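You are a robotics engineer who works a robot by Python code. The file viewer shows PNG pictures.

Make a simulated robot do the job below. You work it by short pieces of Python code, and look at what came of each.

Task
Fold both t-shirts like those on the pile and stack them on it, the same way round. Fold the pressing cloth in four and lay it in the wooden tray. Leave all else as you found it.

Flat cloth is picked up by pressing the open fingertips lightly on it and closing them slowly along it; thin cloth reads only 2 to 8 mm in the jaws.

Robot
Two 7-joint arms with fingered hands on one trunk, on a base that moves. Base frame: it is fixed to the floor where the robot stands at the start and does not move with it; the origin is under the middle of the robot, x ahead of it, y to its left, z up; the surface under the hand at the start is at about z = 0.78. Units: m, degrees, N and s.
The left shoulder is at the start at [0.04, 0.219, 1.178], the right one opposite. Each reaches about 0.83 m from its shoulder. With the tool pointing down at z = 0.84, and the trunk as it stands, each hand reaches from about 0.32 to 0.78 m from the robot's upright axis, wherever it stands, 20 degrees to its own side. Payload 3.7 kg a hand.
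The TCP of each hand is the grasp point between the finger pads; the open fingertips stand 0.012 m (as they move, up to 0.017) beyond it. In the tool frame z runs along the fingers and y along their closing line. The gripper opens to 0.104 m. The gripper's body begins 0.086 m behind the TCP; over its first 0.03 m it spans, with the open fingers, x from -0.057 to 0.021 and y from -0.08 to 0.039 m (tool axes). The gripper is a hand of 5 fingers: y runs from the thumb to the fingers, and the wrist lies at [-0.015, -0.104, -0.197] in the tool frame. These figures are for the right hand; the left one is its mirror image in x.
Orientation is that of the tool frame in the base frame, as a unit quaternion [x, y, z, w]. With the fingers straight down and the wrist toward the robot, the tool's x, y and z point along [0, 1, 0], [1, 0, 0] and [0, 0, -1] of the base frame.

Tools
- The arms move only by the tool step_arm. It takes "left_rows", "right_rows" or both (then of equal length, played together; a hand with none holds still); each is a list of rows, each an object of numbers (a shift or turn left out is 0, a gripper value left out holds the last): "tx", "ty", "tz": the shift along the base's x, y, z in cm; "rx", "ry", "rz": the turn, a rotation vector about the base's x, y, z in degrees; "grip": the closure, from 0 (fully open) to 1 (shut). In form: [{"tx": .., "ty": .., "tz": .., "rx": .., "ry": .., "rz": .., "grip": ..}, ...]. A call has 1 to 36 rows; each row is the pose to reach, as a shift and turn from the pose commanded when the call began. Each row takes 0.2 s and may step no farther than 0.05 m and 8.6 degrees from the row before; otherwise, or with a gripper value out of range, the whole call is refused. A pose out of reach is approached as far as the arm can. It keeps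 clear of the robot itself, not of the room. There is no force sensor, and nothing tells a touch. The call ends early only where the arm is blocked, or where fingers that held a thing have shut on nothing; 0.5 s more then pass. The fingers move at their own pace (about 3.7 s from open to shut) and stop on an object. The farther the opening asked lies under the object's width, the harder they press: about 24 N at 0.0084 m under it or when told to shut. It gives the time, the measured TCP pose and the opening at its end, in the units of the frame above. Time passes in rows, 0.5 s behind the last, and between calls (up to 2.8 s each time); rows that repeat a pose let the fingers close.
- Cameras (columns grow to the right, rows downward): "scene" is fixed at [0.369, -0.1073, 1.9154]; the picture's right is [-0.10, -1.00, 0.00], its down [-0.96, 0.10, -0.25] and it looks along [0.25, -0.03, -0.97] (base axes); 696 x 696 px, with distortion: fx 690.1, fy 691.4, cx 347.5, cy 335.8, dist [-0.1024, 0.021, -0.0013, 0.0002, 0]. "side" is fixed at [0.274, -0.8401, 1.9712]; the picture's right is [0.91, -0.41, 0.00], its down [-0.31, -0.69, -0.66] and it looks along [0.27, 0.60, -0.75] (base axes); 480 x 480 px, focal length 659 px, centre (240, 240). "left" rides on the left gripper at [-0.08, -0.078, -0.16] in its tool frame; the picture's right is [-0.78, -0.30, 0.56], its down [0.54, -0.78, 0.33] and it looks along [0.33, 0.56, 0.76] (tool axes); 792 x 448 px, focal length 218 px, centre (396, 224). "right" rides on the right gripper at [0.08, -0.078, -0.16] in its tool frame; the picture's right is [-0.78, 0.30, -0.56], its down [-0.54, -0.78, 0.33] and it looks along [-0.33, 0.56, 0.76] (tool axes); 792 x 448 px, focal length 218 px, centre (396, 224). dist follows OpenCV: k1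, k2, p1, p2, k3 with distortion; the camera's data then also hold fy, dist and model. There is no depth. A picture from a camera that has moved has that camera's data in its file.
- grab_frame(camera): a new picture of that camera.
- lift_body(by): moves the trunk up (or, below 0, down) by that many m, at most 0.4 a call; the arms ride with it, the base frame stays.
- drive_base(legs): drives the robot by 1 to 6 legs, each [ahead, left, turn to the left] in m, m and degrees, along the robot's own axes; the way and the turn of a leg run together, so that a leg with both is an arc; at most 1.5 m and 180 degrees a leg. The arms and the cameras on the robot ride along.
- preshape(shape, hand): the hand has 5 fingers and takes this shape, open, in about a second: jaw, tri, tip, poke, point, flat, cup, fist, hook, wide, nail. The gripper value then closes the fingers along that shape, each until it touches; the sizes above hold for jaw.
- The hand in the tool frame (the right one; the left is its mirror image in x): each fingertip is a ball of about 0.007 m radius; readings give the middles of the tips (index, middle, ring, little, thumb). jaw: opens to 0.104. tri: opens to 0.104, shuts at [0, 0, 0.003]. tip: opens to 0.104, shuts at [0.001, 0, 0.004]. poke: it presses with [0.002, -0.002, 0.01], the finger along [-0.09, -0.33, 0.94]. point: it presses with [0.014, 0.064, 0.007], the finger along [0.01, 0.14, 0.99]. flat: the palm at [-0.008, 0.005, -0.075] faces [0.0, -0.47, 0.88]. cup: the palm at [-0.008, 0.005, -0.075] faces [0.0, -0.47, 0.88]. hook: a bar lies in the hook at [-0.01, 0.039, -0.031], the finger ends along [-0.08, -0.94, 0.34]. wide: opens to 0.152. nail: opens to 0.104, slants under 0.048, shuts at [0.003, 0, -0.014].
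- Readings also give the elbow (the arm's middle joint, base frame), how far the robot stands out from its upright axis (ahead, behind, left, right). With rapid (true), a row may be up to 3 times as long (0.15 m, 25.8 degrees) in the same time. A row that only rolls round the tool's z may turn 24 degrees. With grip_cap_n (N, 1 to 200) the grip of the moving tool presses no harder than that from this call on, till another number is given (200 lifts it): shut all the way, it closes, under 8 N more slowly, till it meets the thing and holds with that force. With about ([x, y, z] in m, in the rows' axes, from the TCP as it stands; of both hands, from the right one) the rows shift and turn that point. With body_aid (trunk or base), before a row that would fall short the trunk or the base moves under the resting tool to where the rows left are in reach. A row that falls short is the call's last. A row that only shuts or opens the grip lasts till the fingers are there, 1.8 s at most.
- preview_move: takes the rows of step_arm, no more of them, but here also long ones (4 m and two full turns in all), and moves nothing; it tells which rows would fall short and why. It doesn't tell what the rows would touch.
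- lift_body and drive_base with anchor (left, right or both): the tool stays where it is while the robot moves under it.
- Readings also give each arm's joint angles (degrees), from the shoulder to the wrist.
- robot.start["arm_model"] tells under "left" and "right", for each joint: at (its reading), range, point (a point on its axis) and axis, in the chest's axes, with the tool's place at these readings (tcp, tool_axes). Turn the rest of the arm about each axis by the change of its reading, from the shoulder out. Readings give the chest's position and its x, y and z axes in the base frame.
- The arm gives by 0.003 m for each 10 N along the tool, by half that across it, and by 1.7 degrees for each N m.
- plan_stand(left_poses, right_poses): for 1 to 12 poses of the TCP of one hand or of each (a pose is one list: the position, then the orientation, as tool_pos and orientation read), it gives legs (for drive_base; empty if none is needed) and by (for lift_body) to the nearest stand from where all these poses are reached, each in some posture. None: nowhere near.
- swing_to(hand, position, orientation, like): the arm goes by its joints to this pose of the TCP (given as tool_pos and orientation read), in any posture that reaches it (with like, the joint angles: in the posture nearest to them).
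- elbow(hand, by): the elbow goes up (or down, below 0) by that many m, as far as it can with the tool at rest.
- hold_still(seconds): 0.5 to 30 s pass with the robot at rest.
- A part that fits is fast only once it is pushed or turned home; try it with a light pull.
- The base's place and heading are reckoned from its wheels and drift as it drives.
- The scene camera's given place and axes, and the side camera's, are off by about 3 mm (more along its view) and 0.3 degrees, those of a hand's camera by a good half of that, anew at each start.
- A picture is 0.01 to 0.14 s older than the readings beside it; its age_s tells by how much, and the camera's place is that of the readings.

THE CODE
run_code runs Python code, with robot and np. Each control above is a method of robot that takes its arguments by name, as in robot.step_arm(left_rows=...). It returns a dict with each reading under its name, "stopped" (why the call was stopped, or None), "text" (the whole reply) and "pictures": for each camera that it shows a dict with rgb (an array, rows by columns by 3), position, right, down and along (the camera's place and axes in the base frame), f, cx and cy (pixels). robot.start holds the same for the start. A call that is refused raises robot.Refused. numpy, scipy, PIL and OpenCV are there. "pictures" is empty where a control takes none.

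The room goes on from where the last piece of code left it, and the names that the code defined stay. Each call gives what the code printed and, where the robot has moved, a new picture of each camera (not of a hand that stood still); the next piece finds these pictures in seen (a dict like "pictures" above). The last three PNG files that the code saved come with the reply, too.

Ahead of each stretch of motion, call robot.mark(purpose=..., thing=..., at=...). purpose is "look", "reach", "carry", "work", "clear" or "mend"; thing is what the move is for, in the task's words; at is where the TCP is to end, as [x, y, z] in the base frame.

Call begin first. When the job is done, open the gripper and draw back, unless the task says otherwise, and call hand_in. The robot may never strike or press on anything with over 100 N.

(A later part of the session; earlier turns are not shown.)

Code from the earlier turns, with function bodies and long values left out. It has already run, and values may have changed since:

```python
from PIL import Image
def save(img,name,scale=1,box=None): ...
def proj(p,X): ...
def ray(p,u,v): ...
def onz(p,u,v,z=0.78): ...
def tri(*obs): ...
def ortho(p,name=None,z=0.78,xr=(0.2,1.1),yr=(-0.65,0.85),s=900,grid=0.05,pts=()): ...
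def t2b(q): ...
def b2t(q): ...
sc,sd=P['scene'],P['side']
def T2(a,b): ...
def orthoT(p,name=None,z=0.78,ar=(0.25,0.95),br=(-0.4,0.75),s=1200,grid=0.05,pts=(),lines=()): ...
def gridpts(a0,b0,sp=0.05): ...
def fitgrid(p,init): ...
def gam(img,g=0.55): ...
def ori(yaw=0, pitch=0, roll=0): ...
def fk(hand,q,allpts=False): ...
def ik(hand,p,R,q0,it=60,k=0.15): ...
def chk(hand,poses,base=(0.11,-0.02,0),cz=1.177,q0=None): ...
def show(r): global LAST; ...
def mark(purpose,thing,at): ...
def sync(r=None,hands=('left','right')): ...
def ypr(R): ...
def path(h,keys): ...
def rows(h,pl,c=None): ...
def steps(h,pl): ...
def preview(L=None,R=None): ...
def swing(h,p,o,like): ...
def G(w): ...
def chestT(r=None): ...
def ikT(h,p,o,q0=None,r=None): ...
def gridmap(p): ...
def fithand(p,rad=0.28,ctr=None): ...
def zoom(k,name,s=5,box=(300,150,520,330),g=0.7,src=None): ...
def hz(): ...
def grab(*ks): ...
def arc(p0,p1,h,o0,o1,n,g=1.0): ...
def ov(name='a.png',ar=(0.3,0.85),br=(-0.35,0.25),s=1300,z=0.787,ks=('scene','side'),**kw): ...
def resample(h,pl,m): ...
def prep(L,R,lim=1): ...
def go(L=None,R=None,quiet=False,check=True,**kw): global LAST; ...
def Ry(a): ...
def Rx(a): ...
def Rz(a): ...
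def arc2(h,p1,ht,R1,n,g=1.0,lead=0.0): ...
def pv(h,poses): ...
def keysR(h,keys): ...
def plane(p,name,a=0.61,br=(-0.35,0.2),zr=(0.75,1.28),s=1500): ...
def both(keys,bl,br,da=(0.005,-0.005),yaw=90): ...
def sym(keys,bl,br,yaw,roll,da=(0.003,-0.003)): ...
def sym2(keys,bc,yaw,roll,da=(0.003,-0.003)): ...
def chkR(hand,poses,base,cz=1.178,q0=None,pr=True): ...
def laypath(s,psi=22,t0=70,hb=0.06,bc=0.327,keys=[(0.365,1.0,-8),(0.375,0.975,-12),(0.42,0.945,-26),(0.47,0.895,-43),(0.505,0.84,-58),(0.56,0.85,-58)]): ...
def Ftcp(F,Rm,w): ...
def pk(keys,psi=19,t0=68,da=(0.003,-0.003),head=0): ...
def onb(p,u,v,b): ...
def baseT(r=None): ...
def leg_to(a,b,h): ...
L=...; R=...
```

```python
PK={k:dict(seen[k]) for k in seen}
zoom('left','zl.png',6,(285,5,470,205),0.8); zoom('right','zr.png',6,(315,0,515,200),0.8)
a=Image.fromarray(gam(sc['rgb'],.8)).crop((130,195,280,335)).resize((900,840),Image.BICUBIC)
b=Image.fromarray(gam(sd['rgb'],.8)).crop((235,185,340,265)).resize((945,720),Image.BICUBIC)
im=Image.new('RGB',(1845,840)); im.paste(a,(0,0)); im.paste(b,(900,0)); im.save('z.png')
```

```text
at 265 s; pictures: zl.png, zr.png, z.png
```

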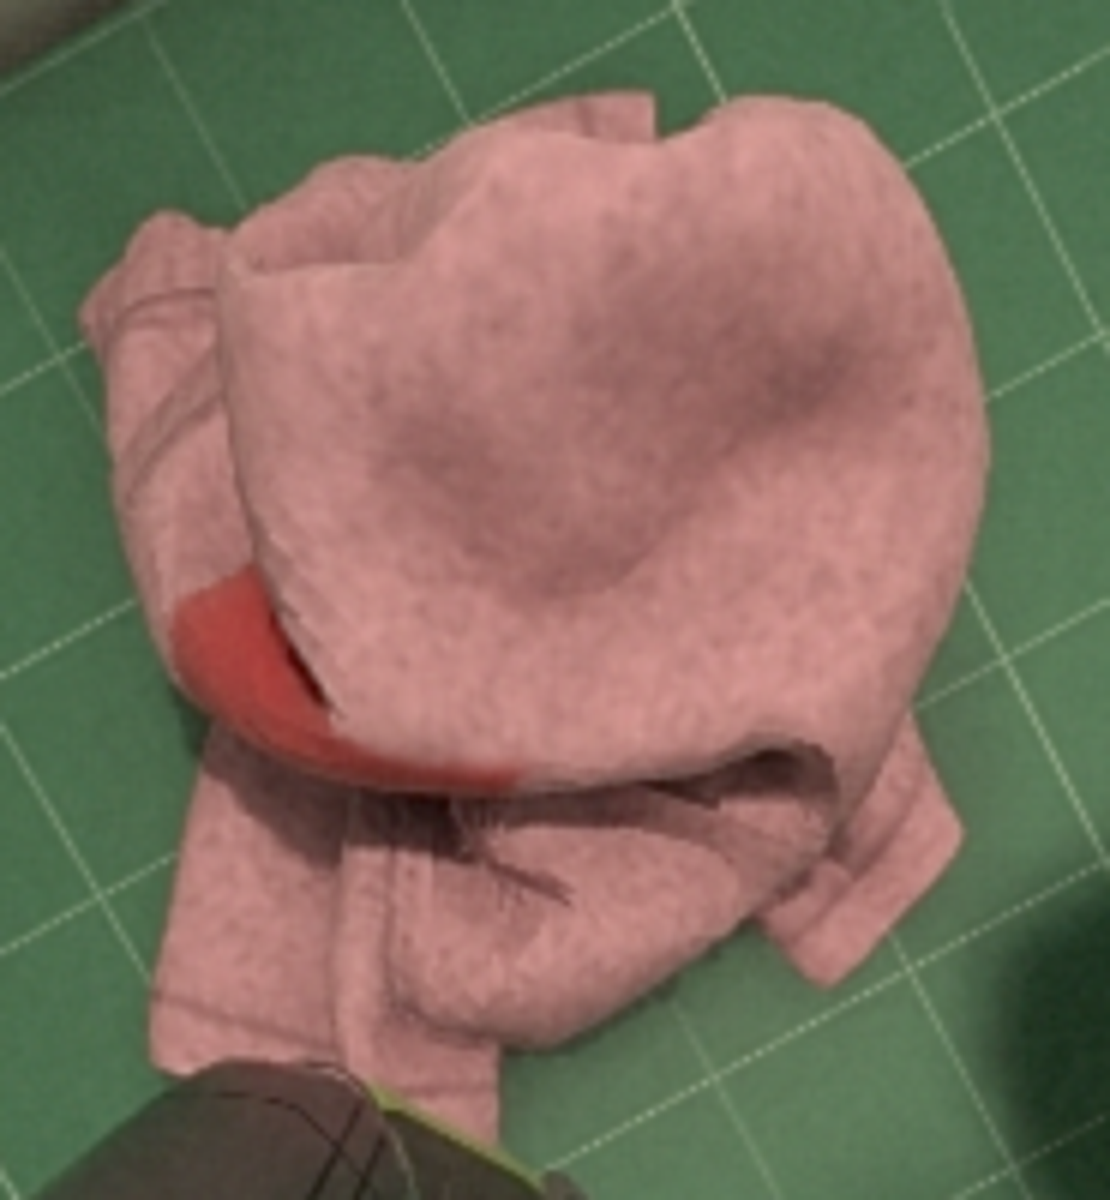

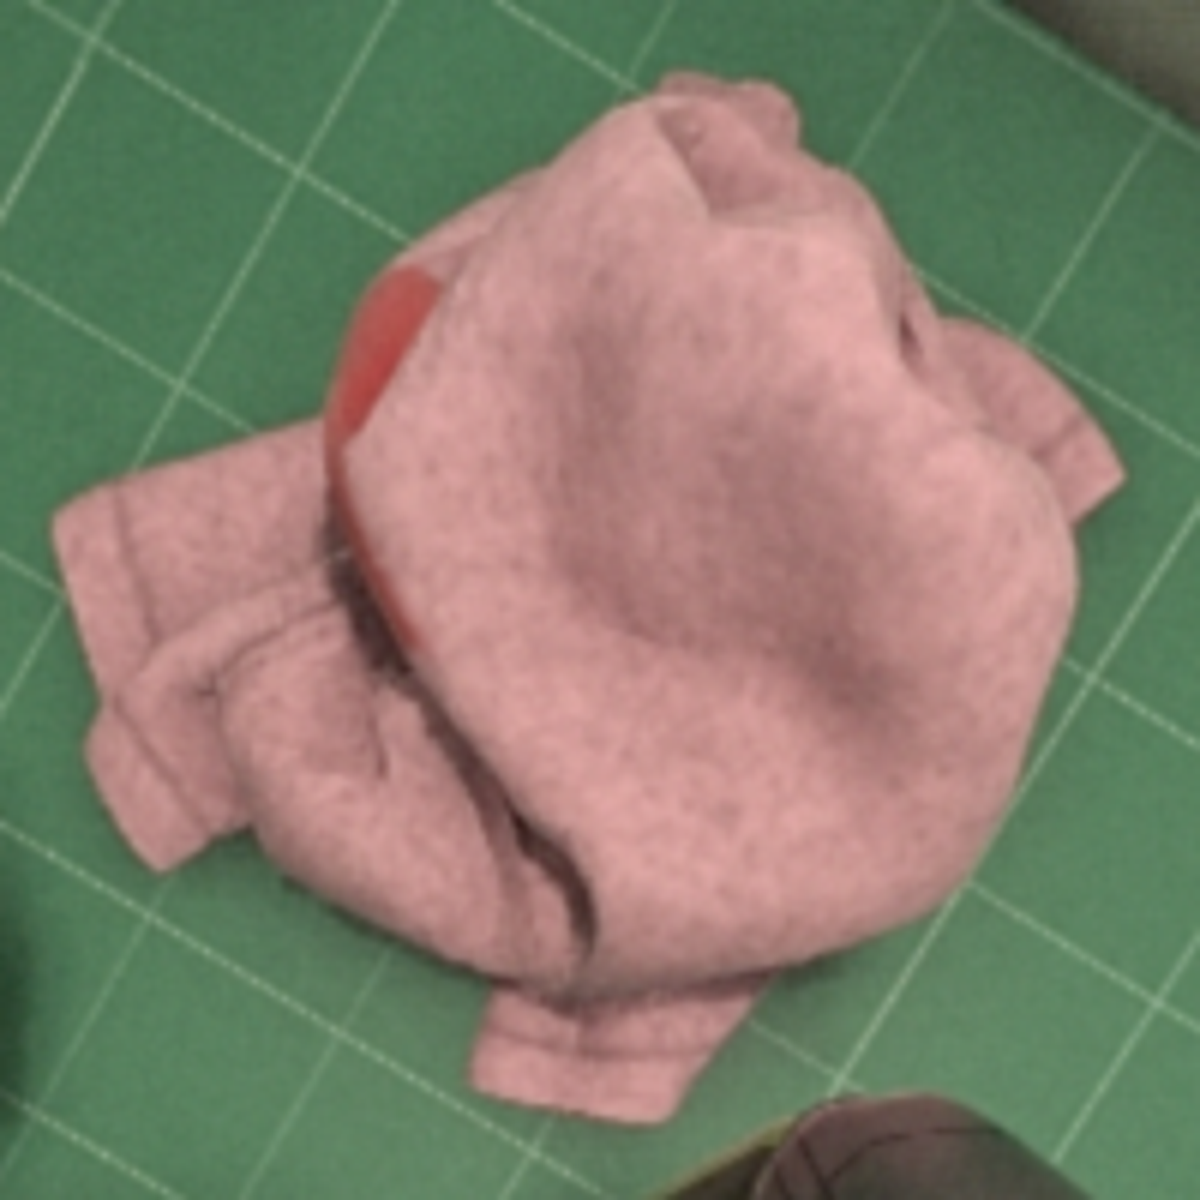

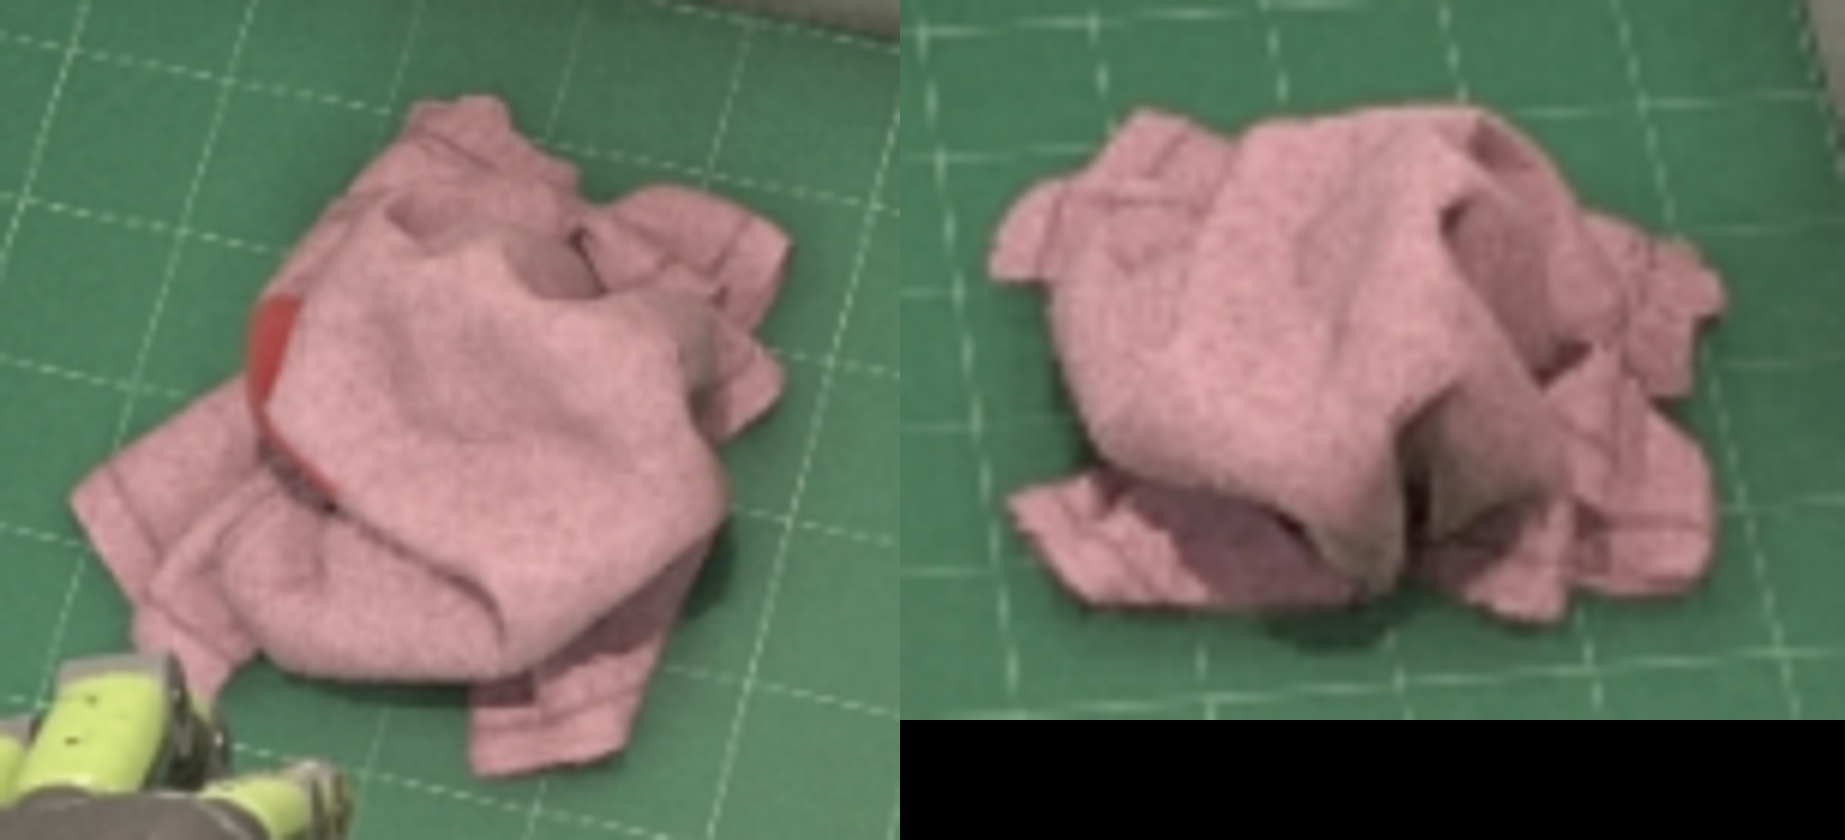

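```python
ims=[]
for p in (PK['left'],PK['right'],sc,sd):
    q=dict(p); q['rgb']=gam(np.ascontiguousarray(p['rgb']),0.8)
    orthoT(q,'tmp.bmp',z=0.787,ar=(0.62,0.9),br=(0.2,0.48),s=2800); ims.append(np.array(Image.open('tmp.bmp')))
Image.fromarray(np.vstack([np.hstack(ims[:2]),np.hstack(ims[2:])])).save('o.png')
```

```text
at 265 s; pictures: o.png
```

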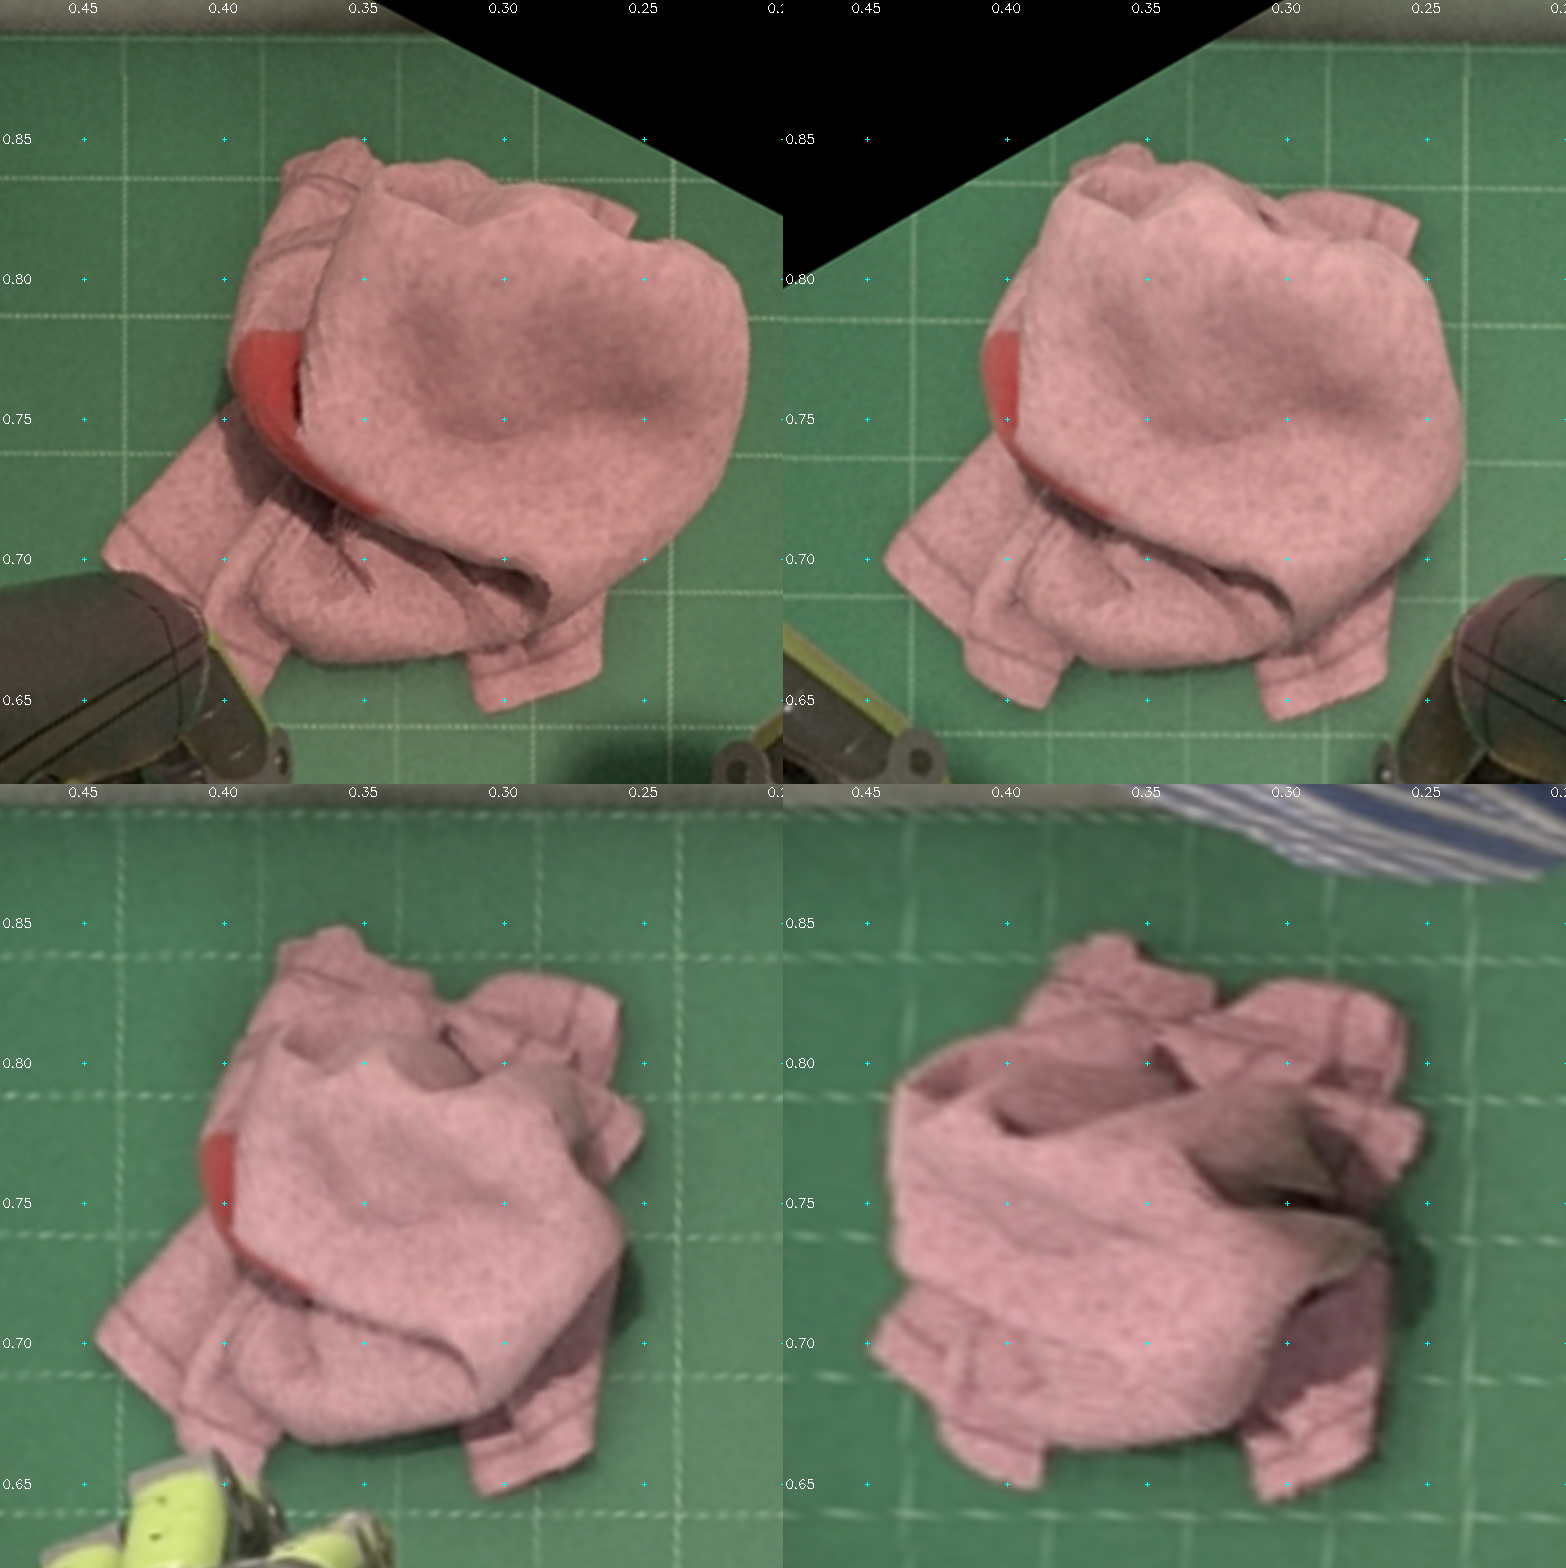

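```python
mark('reach','pink t-shirt, the two near ends',(0.697,0.42,0.7935))
r=go(L=[(9,(0.675,0.43,0.845),(-38,2,-2),G(0.044))],R=[(9,(0.648,0.266,0.845),(32,2,2),G(0.044))])
grab('left','right','scene','side')
ov('o.png',(0.6,0.82),(0.22,0.48),3000,0.787,ks=('left','right'))
zoom('left','zl.png',6,(340,170,560,330),0.8); zoom('right','zr.png',6,(230,140,450,320),0.8)
print(fithand(seen['left'],ctr=(0.7,0.4),rad=0.2),fithand(seen['right'],ctr=(0.66,0.2),rad=0.2))
```

```text
t 268.0 stopped None
left [0.6755 0.43   0.8445] ypr [-38.    2.3  -2.3] w 0.0448 q [56.9, 25.3, -40.4, 51.4, 76.2, -67.8, -48.5] el [0.31 0.47 1.03]
right [0.6484 0.2657 0.8452] ypr [32.   2.1  1.8] w 0.0426 q [78.4, 12.1, -99.9, 82.2, 42.1, -57.8, 73.6] el [ 0.54 -0.1   1.11]
left dev mm [ 0.5  0.  -0.5]
right dev mm [ 0.4 -0.3  0.2]
(array([ 0.0034, -0.0044, -0.0011,  0.7831,  0.0076,  0.002 ]), -5.15) (array([-2.300e-03, -5.300e-03, -1.000e-04,  7.816e-01, -7.300e-03,
        6.300e-03]), -3.66)
at 268 s; pictures: scene, right, left, side, o.png, zl.png, zr.png
```

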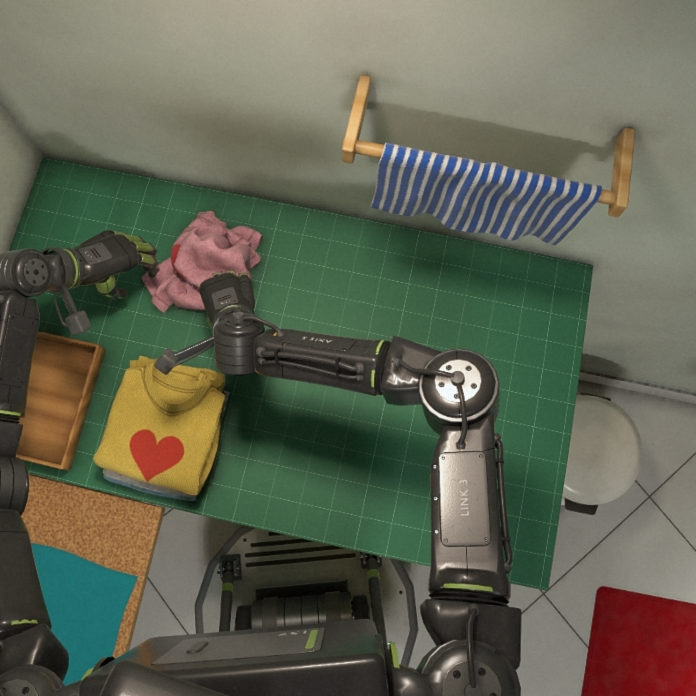

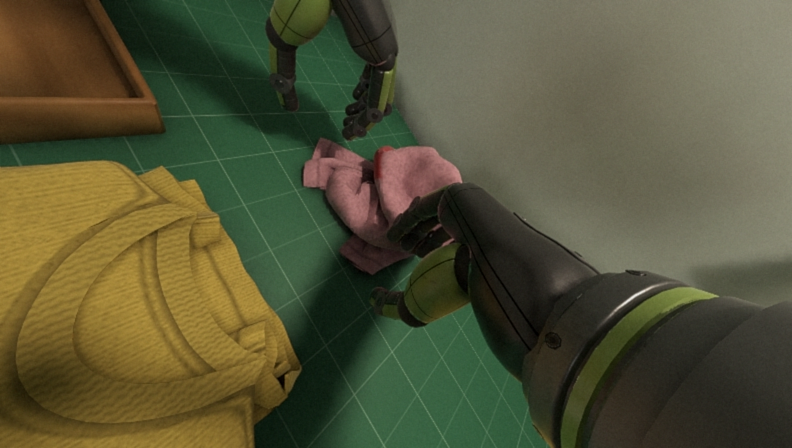

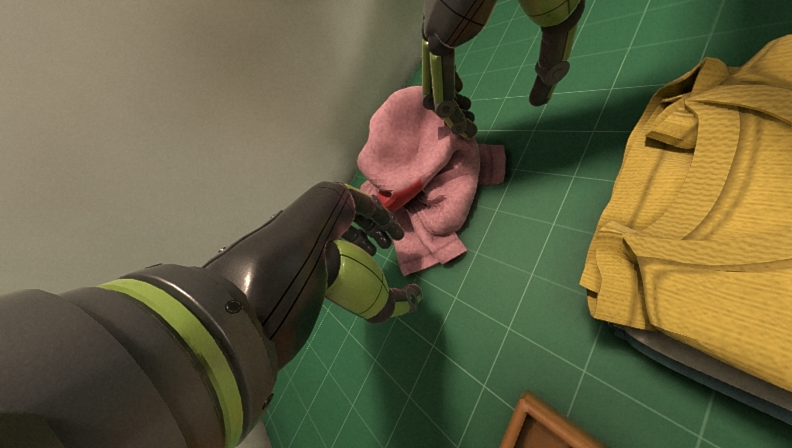

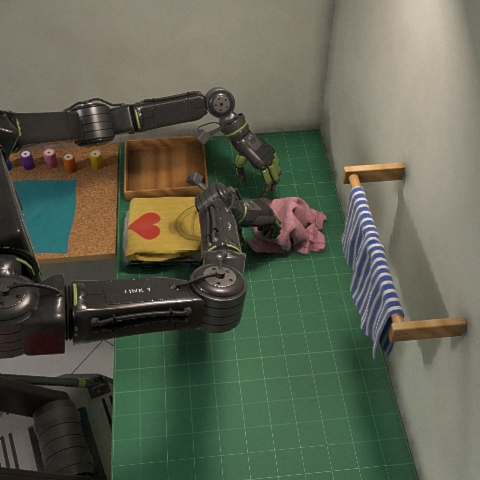

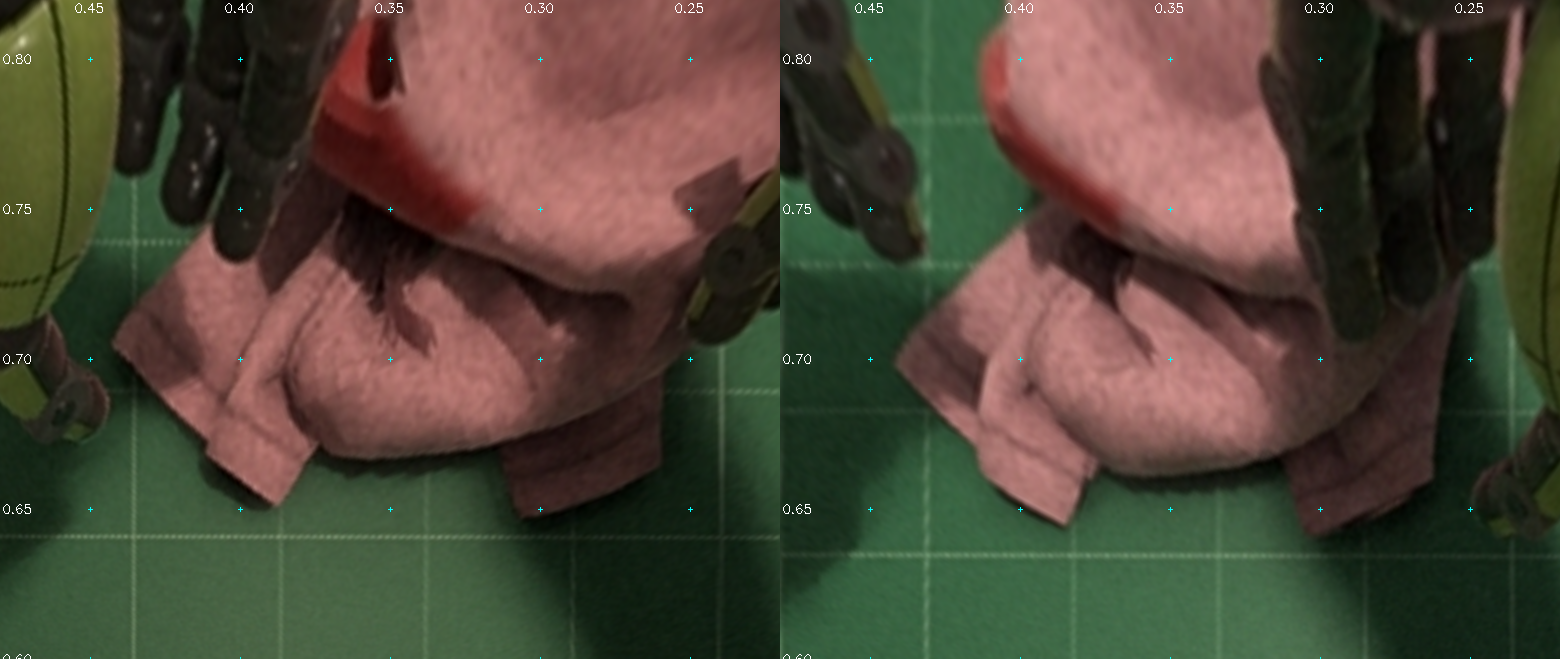

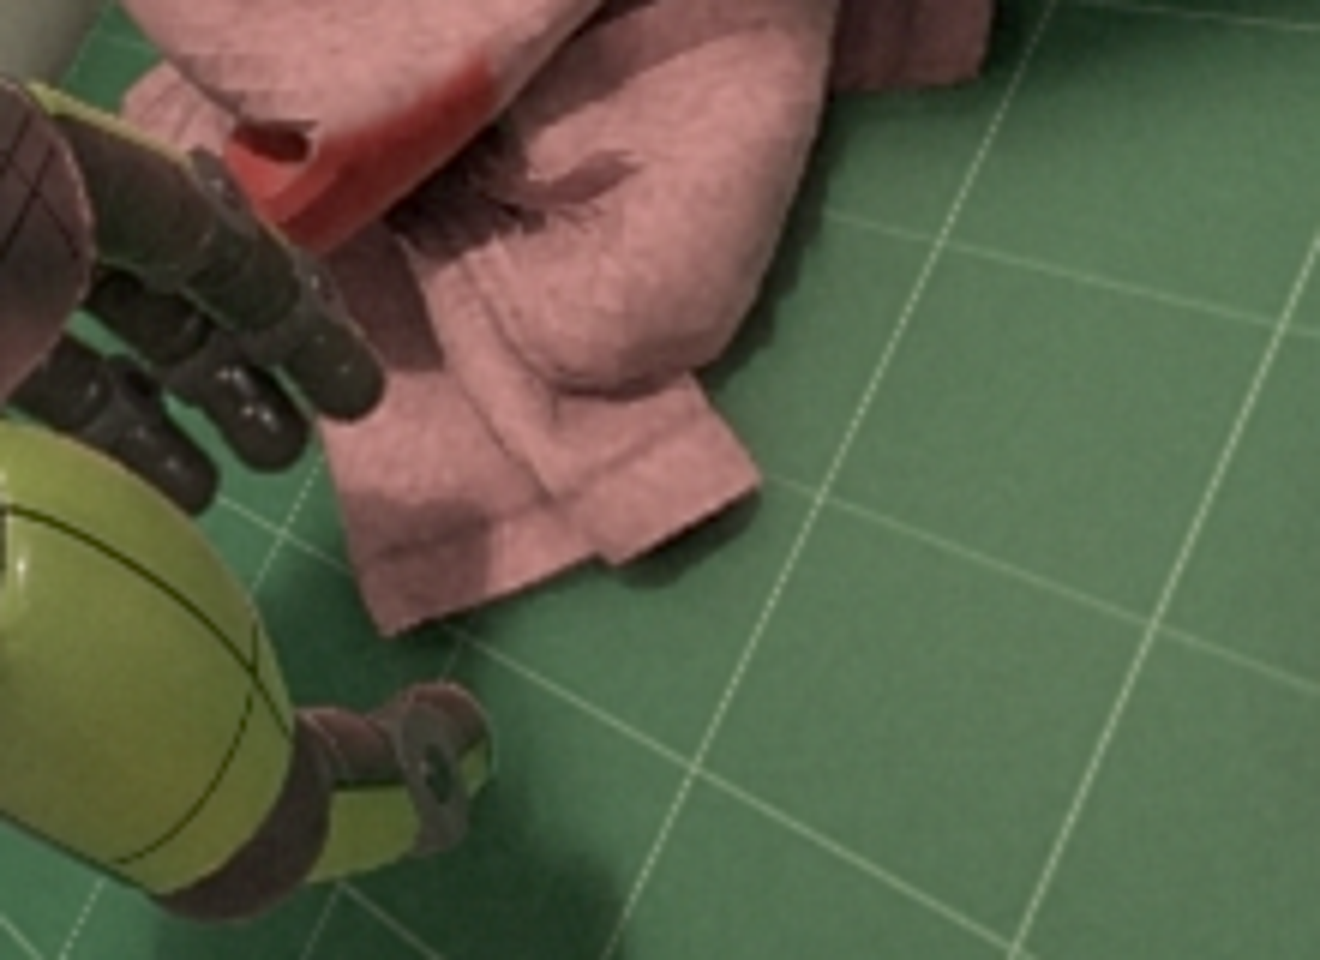

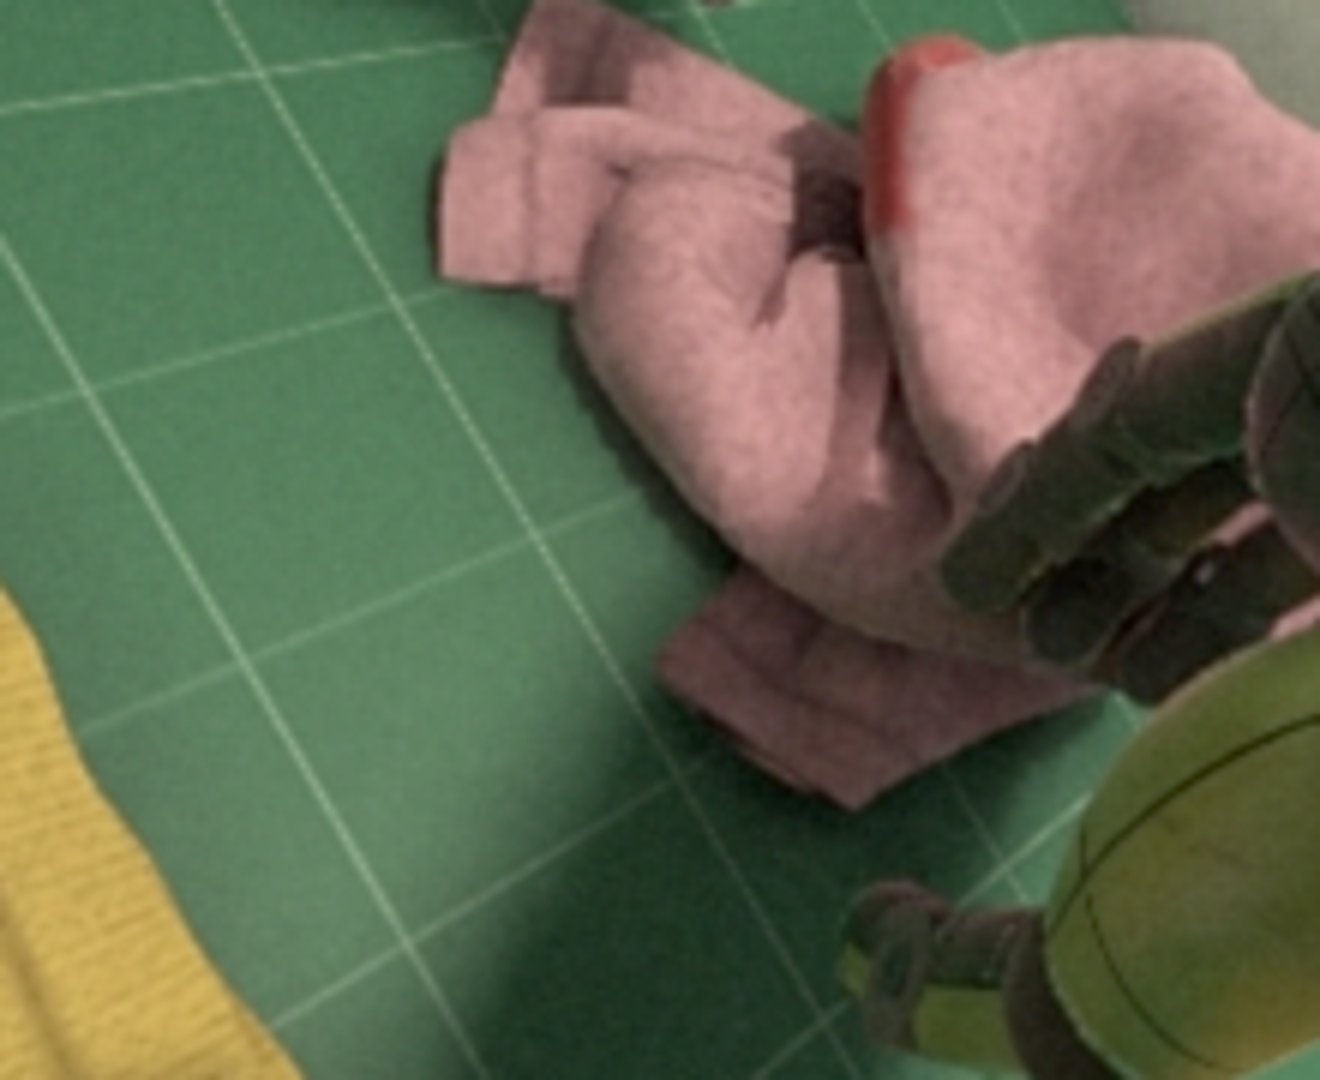

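```python
mark('reach','pink t-shirt, sleeve',(0.704,0.415,0.7925))
r=go(L=[(3,(0.694,0.423,0.812),(-42,2,-2),None),(7,(0.704,0.415,0.7925),(-42,2,-2),None)],grip_cap_n=10)
grab('left'); zoom('left','zl.png',5,(320,170,540,330),0.8)
```

```text
t 270.2 stopped None
left [0.7065 0.4149 0.7977] ypr [-42.1   1.9  -1.8] w 0.0454 q [66.3, 10.4, -39.2, 15.6, 78.7, -63.4, -72.2] el [0.37 0.41 1.07]
right [0.6477 0.2654 0.8457] ypr [32.   2.1  1.8] w 0.0426 q [78.3, 12.0, -99.9, 81.9, 42.2, -57.7, 73.5] el [ 0.54 -0.1   1.11]
left dev mm [ 2.5 -0.1  5.2]
at 270 s; pictures: scene, left, side, zl.png
```

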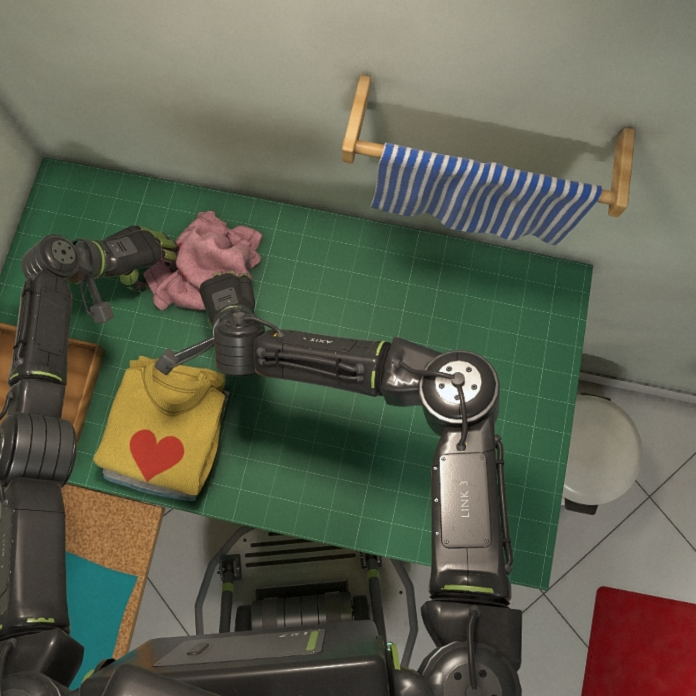

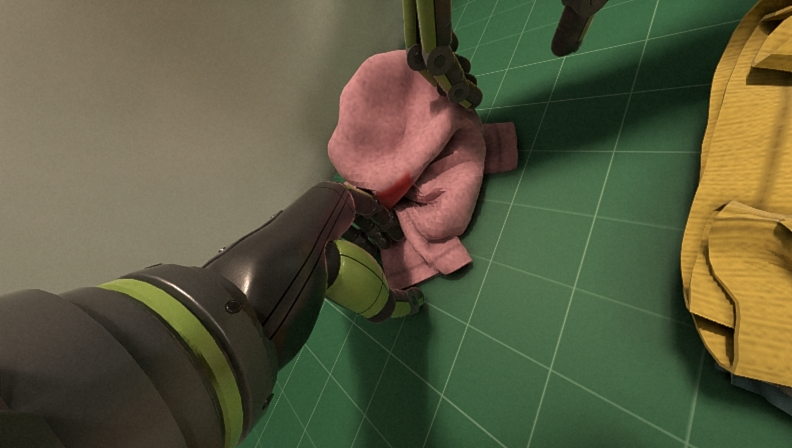

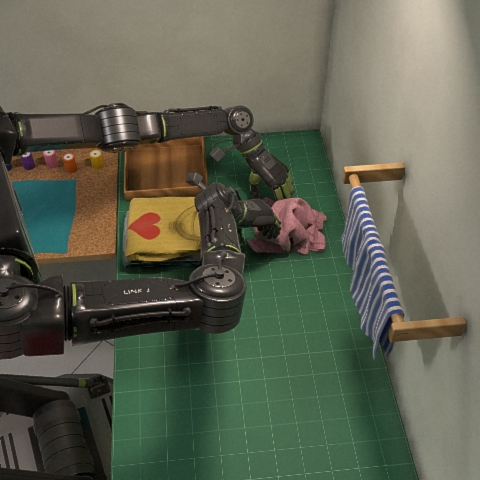

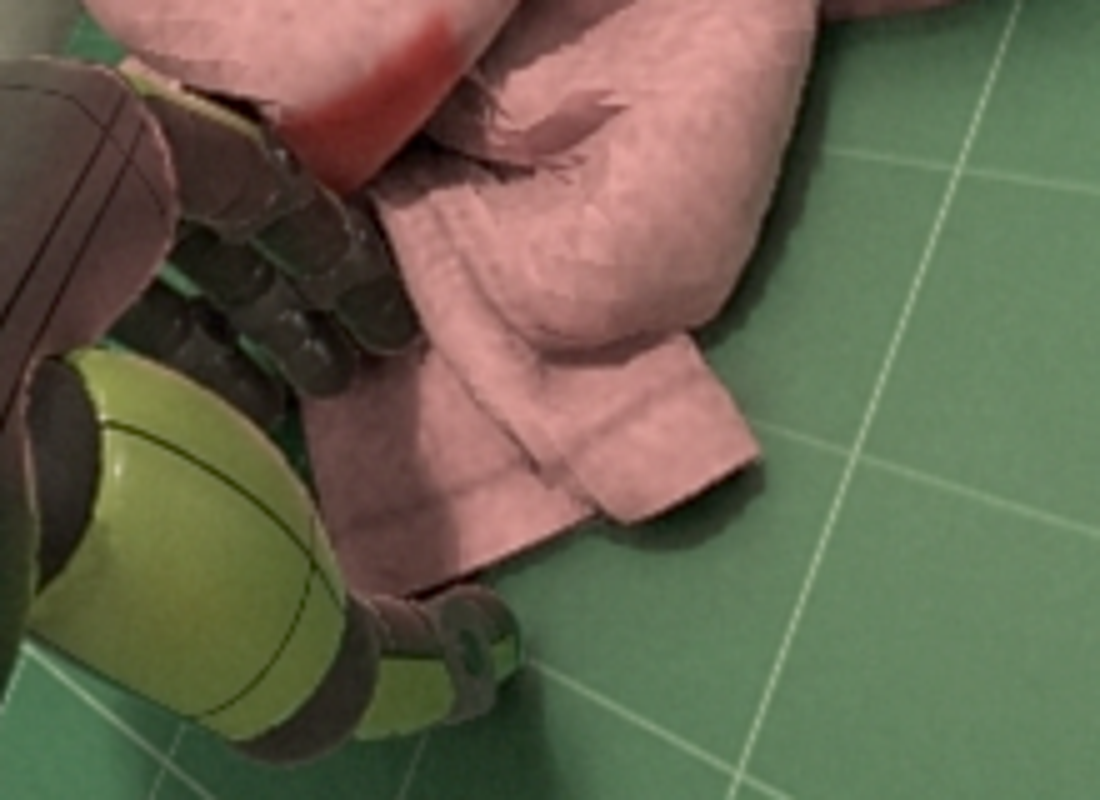

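```python
mark('work','pink t-shirt, pinch the sleeve and raise it',(0.70,0.42,0.92))
r=go(L=[(2,(0.705,0.415,0.7945),None,G(0.036)),(9,(0.706,0.414,0.7945),None,1.0),(11,None,None,1.0)],grip_cap_n=10)
grab('left'); zoom('left','zl.png',5,(320,170,540,330),0.8)
if r['left_width']>0.004:
    r=go(L=[(3,(0.70,0.416,0.825),None,None),(9,(0.695,0.42,0.93),(-35,2,-2),None)],grip_cap_n=10)
    grab('left','right','scene','side')
    ov('o.png',(0.58,0.88),(0.2,0.48),2600,0.787,ks=('scene','right'))
```

```text
t 273.4 stopped None
left [0.7097 0.4138 0.7962] ypr [-42.    2.3  -1.9] w 0.0155 q [70.1, 7.4, -44.4, 5.4, 86.6, -62.0, -78.4] el [0.38 0.39 1.08]
right [0.6481 0.2654 0.8457] ypr [32.   2.1  1.8] w 0.0426 q [78.3, 12.0, -99.9, 82.2, 42.1, -57.8, 73.6] el [ 0.54 -0.1   1.11]
left dev mm [ 3.7 -0.2  1.7]
t 275.6 stopped None
left [0.6952 0.4198 0.9297] ypr [-35.2   2.2  -2.1] w 0.0098 q [64.7, 24.8, -40.8, 54.8, 73.8, -73.6, -37.9] el [0.33 0.47 1.07]
right [0.6485 0.2657 0.8455] ypr [32.   2.1  1.8] w 0.0426 q [78.4, 12.0, -99.9, 82.2, 42.1, -57.9, 73.6] el [ 0.54 -0.1   1.11]
left dev mm [ 0.2 -0.2 -0.3]
at 276 s; pictures: scene, left, side, zl.png, o.png
```

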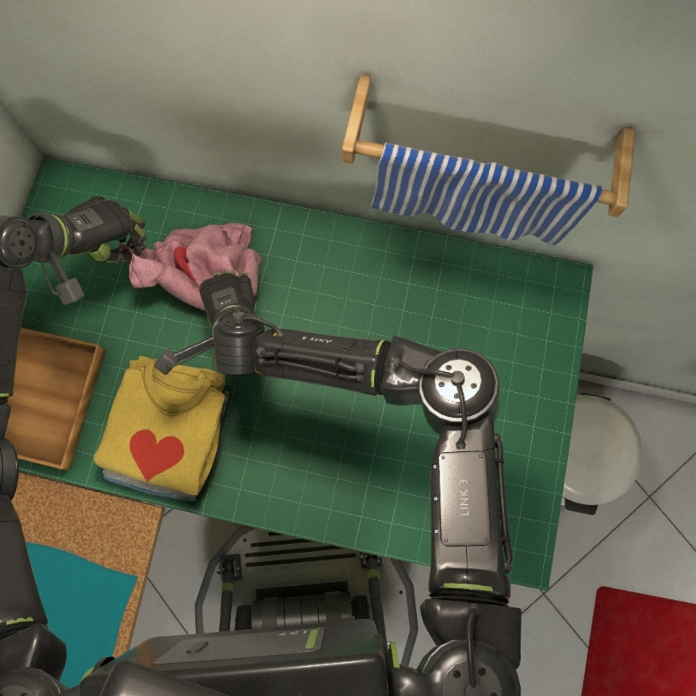

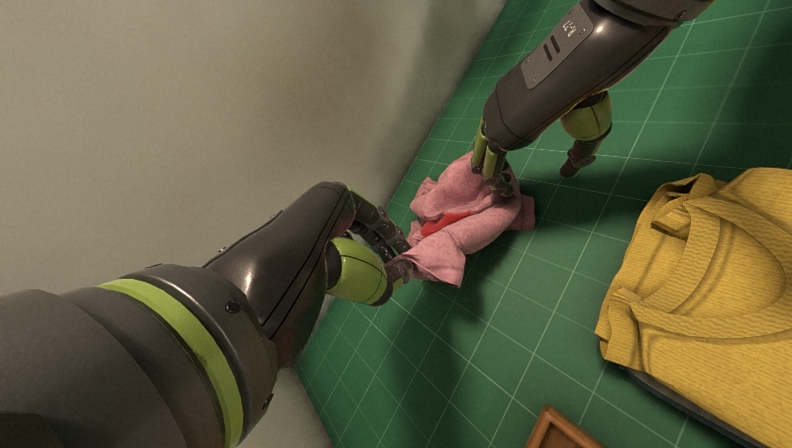

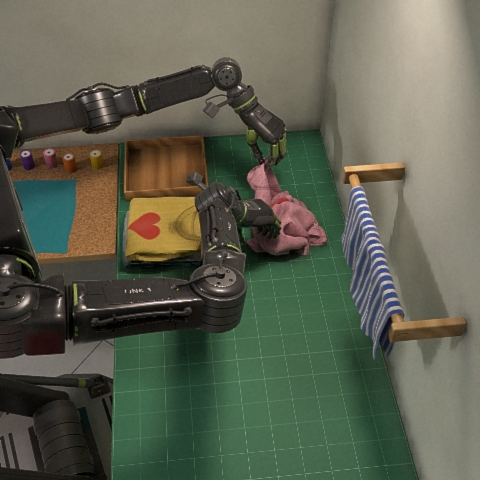

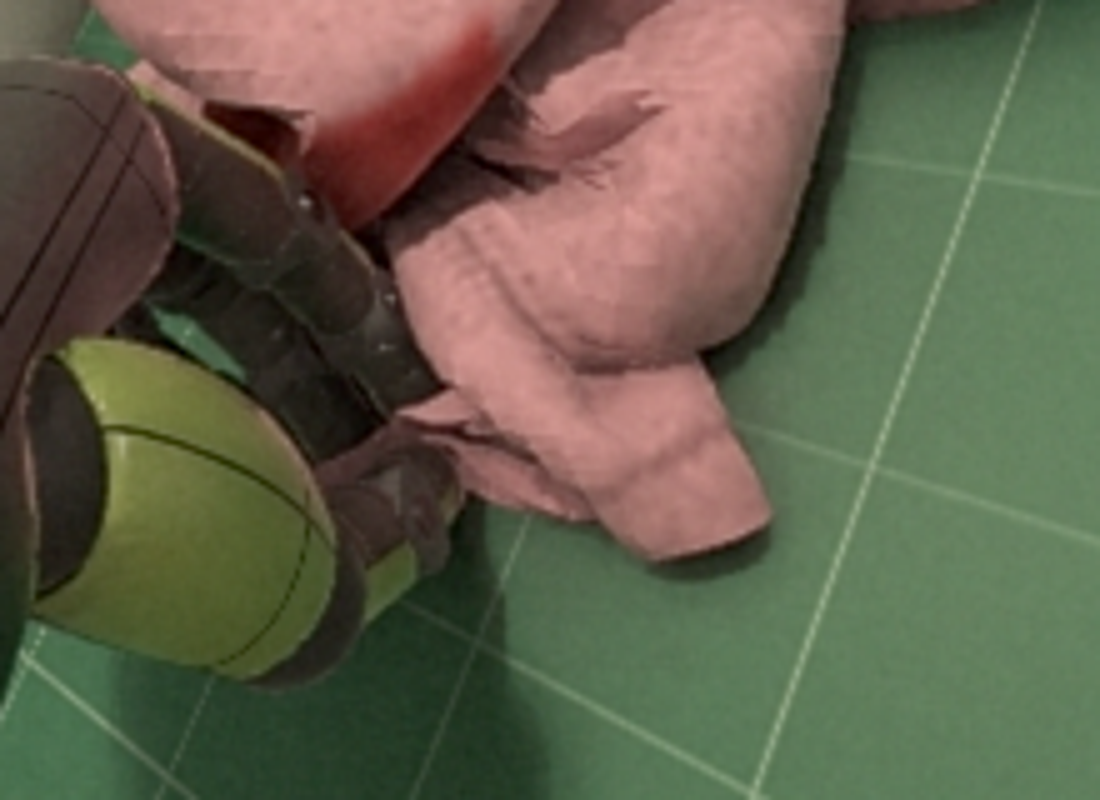

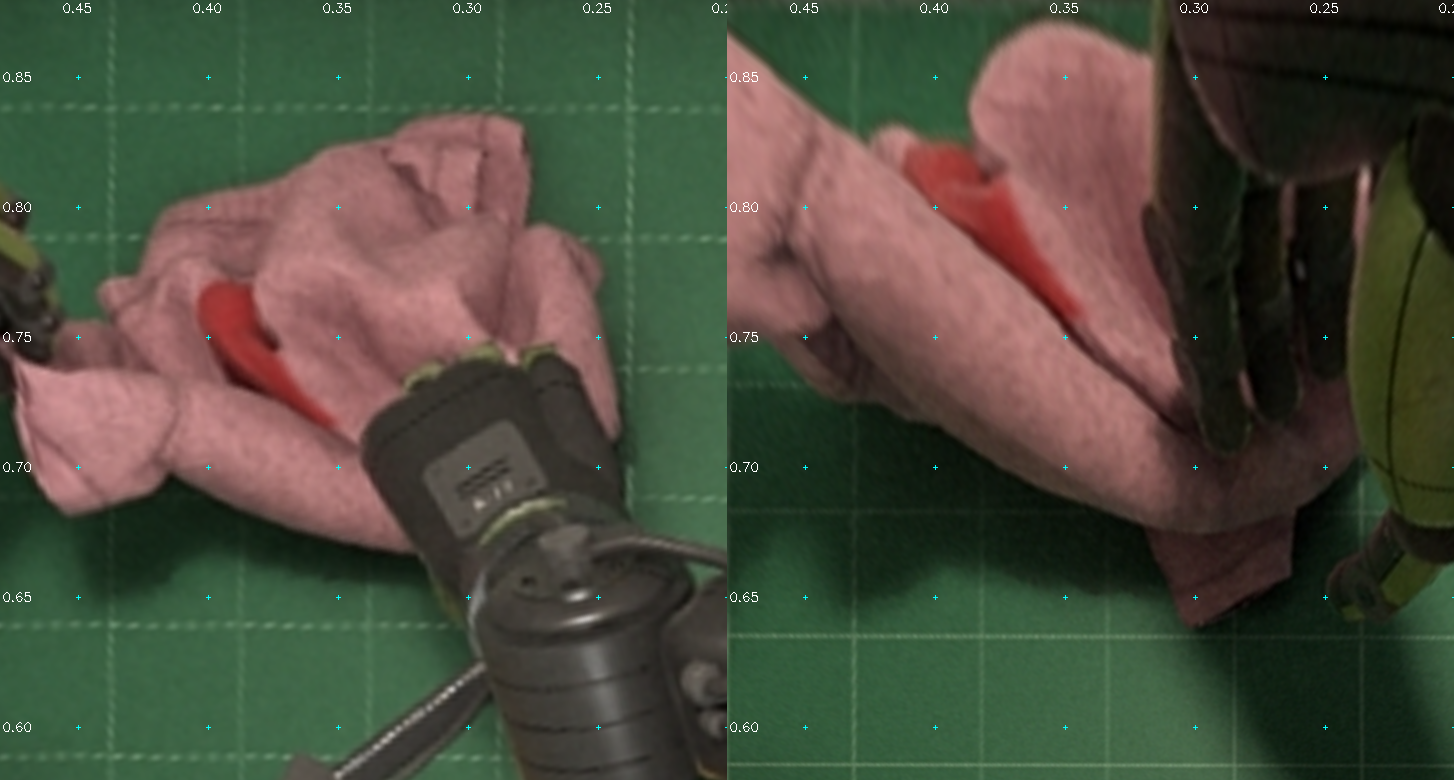

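```python
mark('work','pink t-shirt, raise it by the sleeve',(0.70,0.40,1.09))
r=go(L=[(9,(0.705,0.40,1.09),(-28,10,-2),None)],grip_cap_n=10)
grab('left','right','scene','side')
ov('o.png',(0.58,0.88),(0.2,0.48),2600,0.787,ks=('scene','right'))
zoom('side','z.png',6,(200,80,360,280),0.8)
```

```text
t 278.3 stopped None
left [0.7052 0.4002 1.0898] ypr [-28.    9.8  -2.1] w 0.0088 q [75.2, 25.7, -36.5, 64.4, 71.8, -79.7, -19.9] el [0.34 0.48 1.12]
right [0.6485 0.2657 0.8454] ypr [32.   2.1  1.8] w 0.0427 q [78.4, 12.0, -99.9, 82.2, 42.1, -57.9, 73.7] el [ 0.54 -0.1   1.11]
left dev mm [ 0.2  0.2 -0.2]
at 279 s; pictures: scene, left, side, o.png, z.png
```

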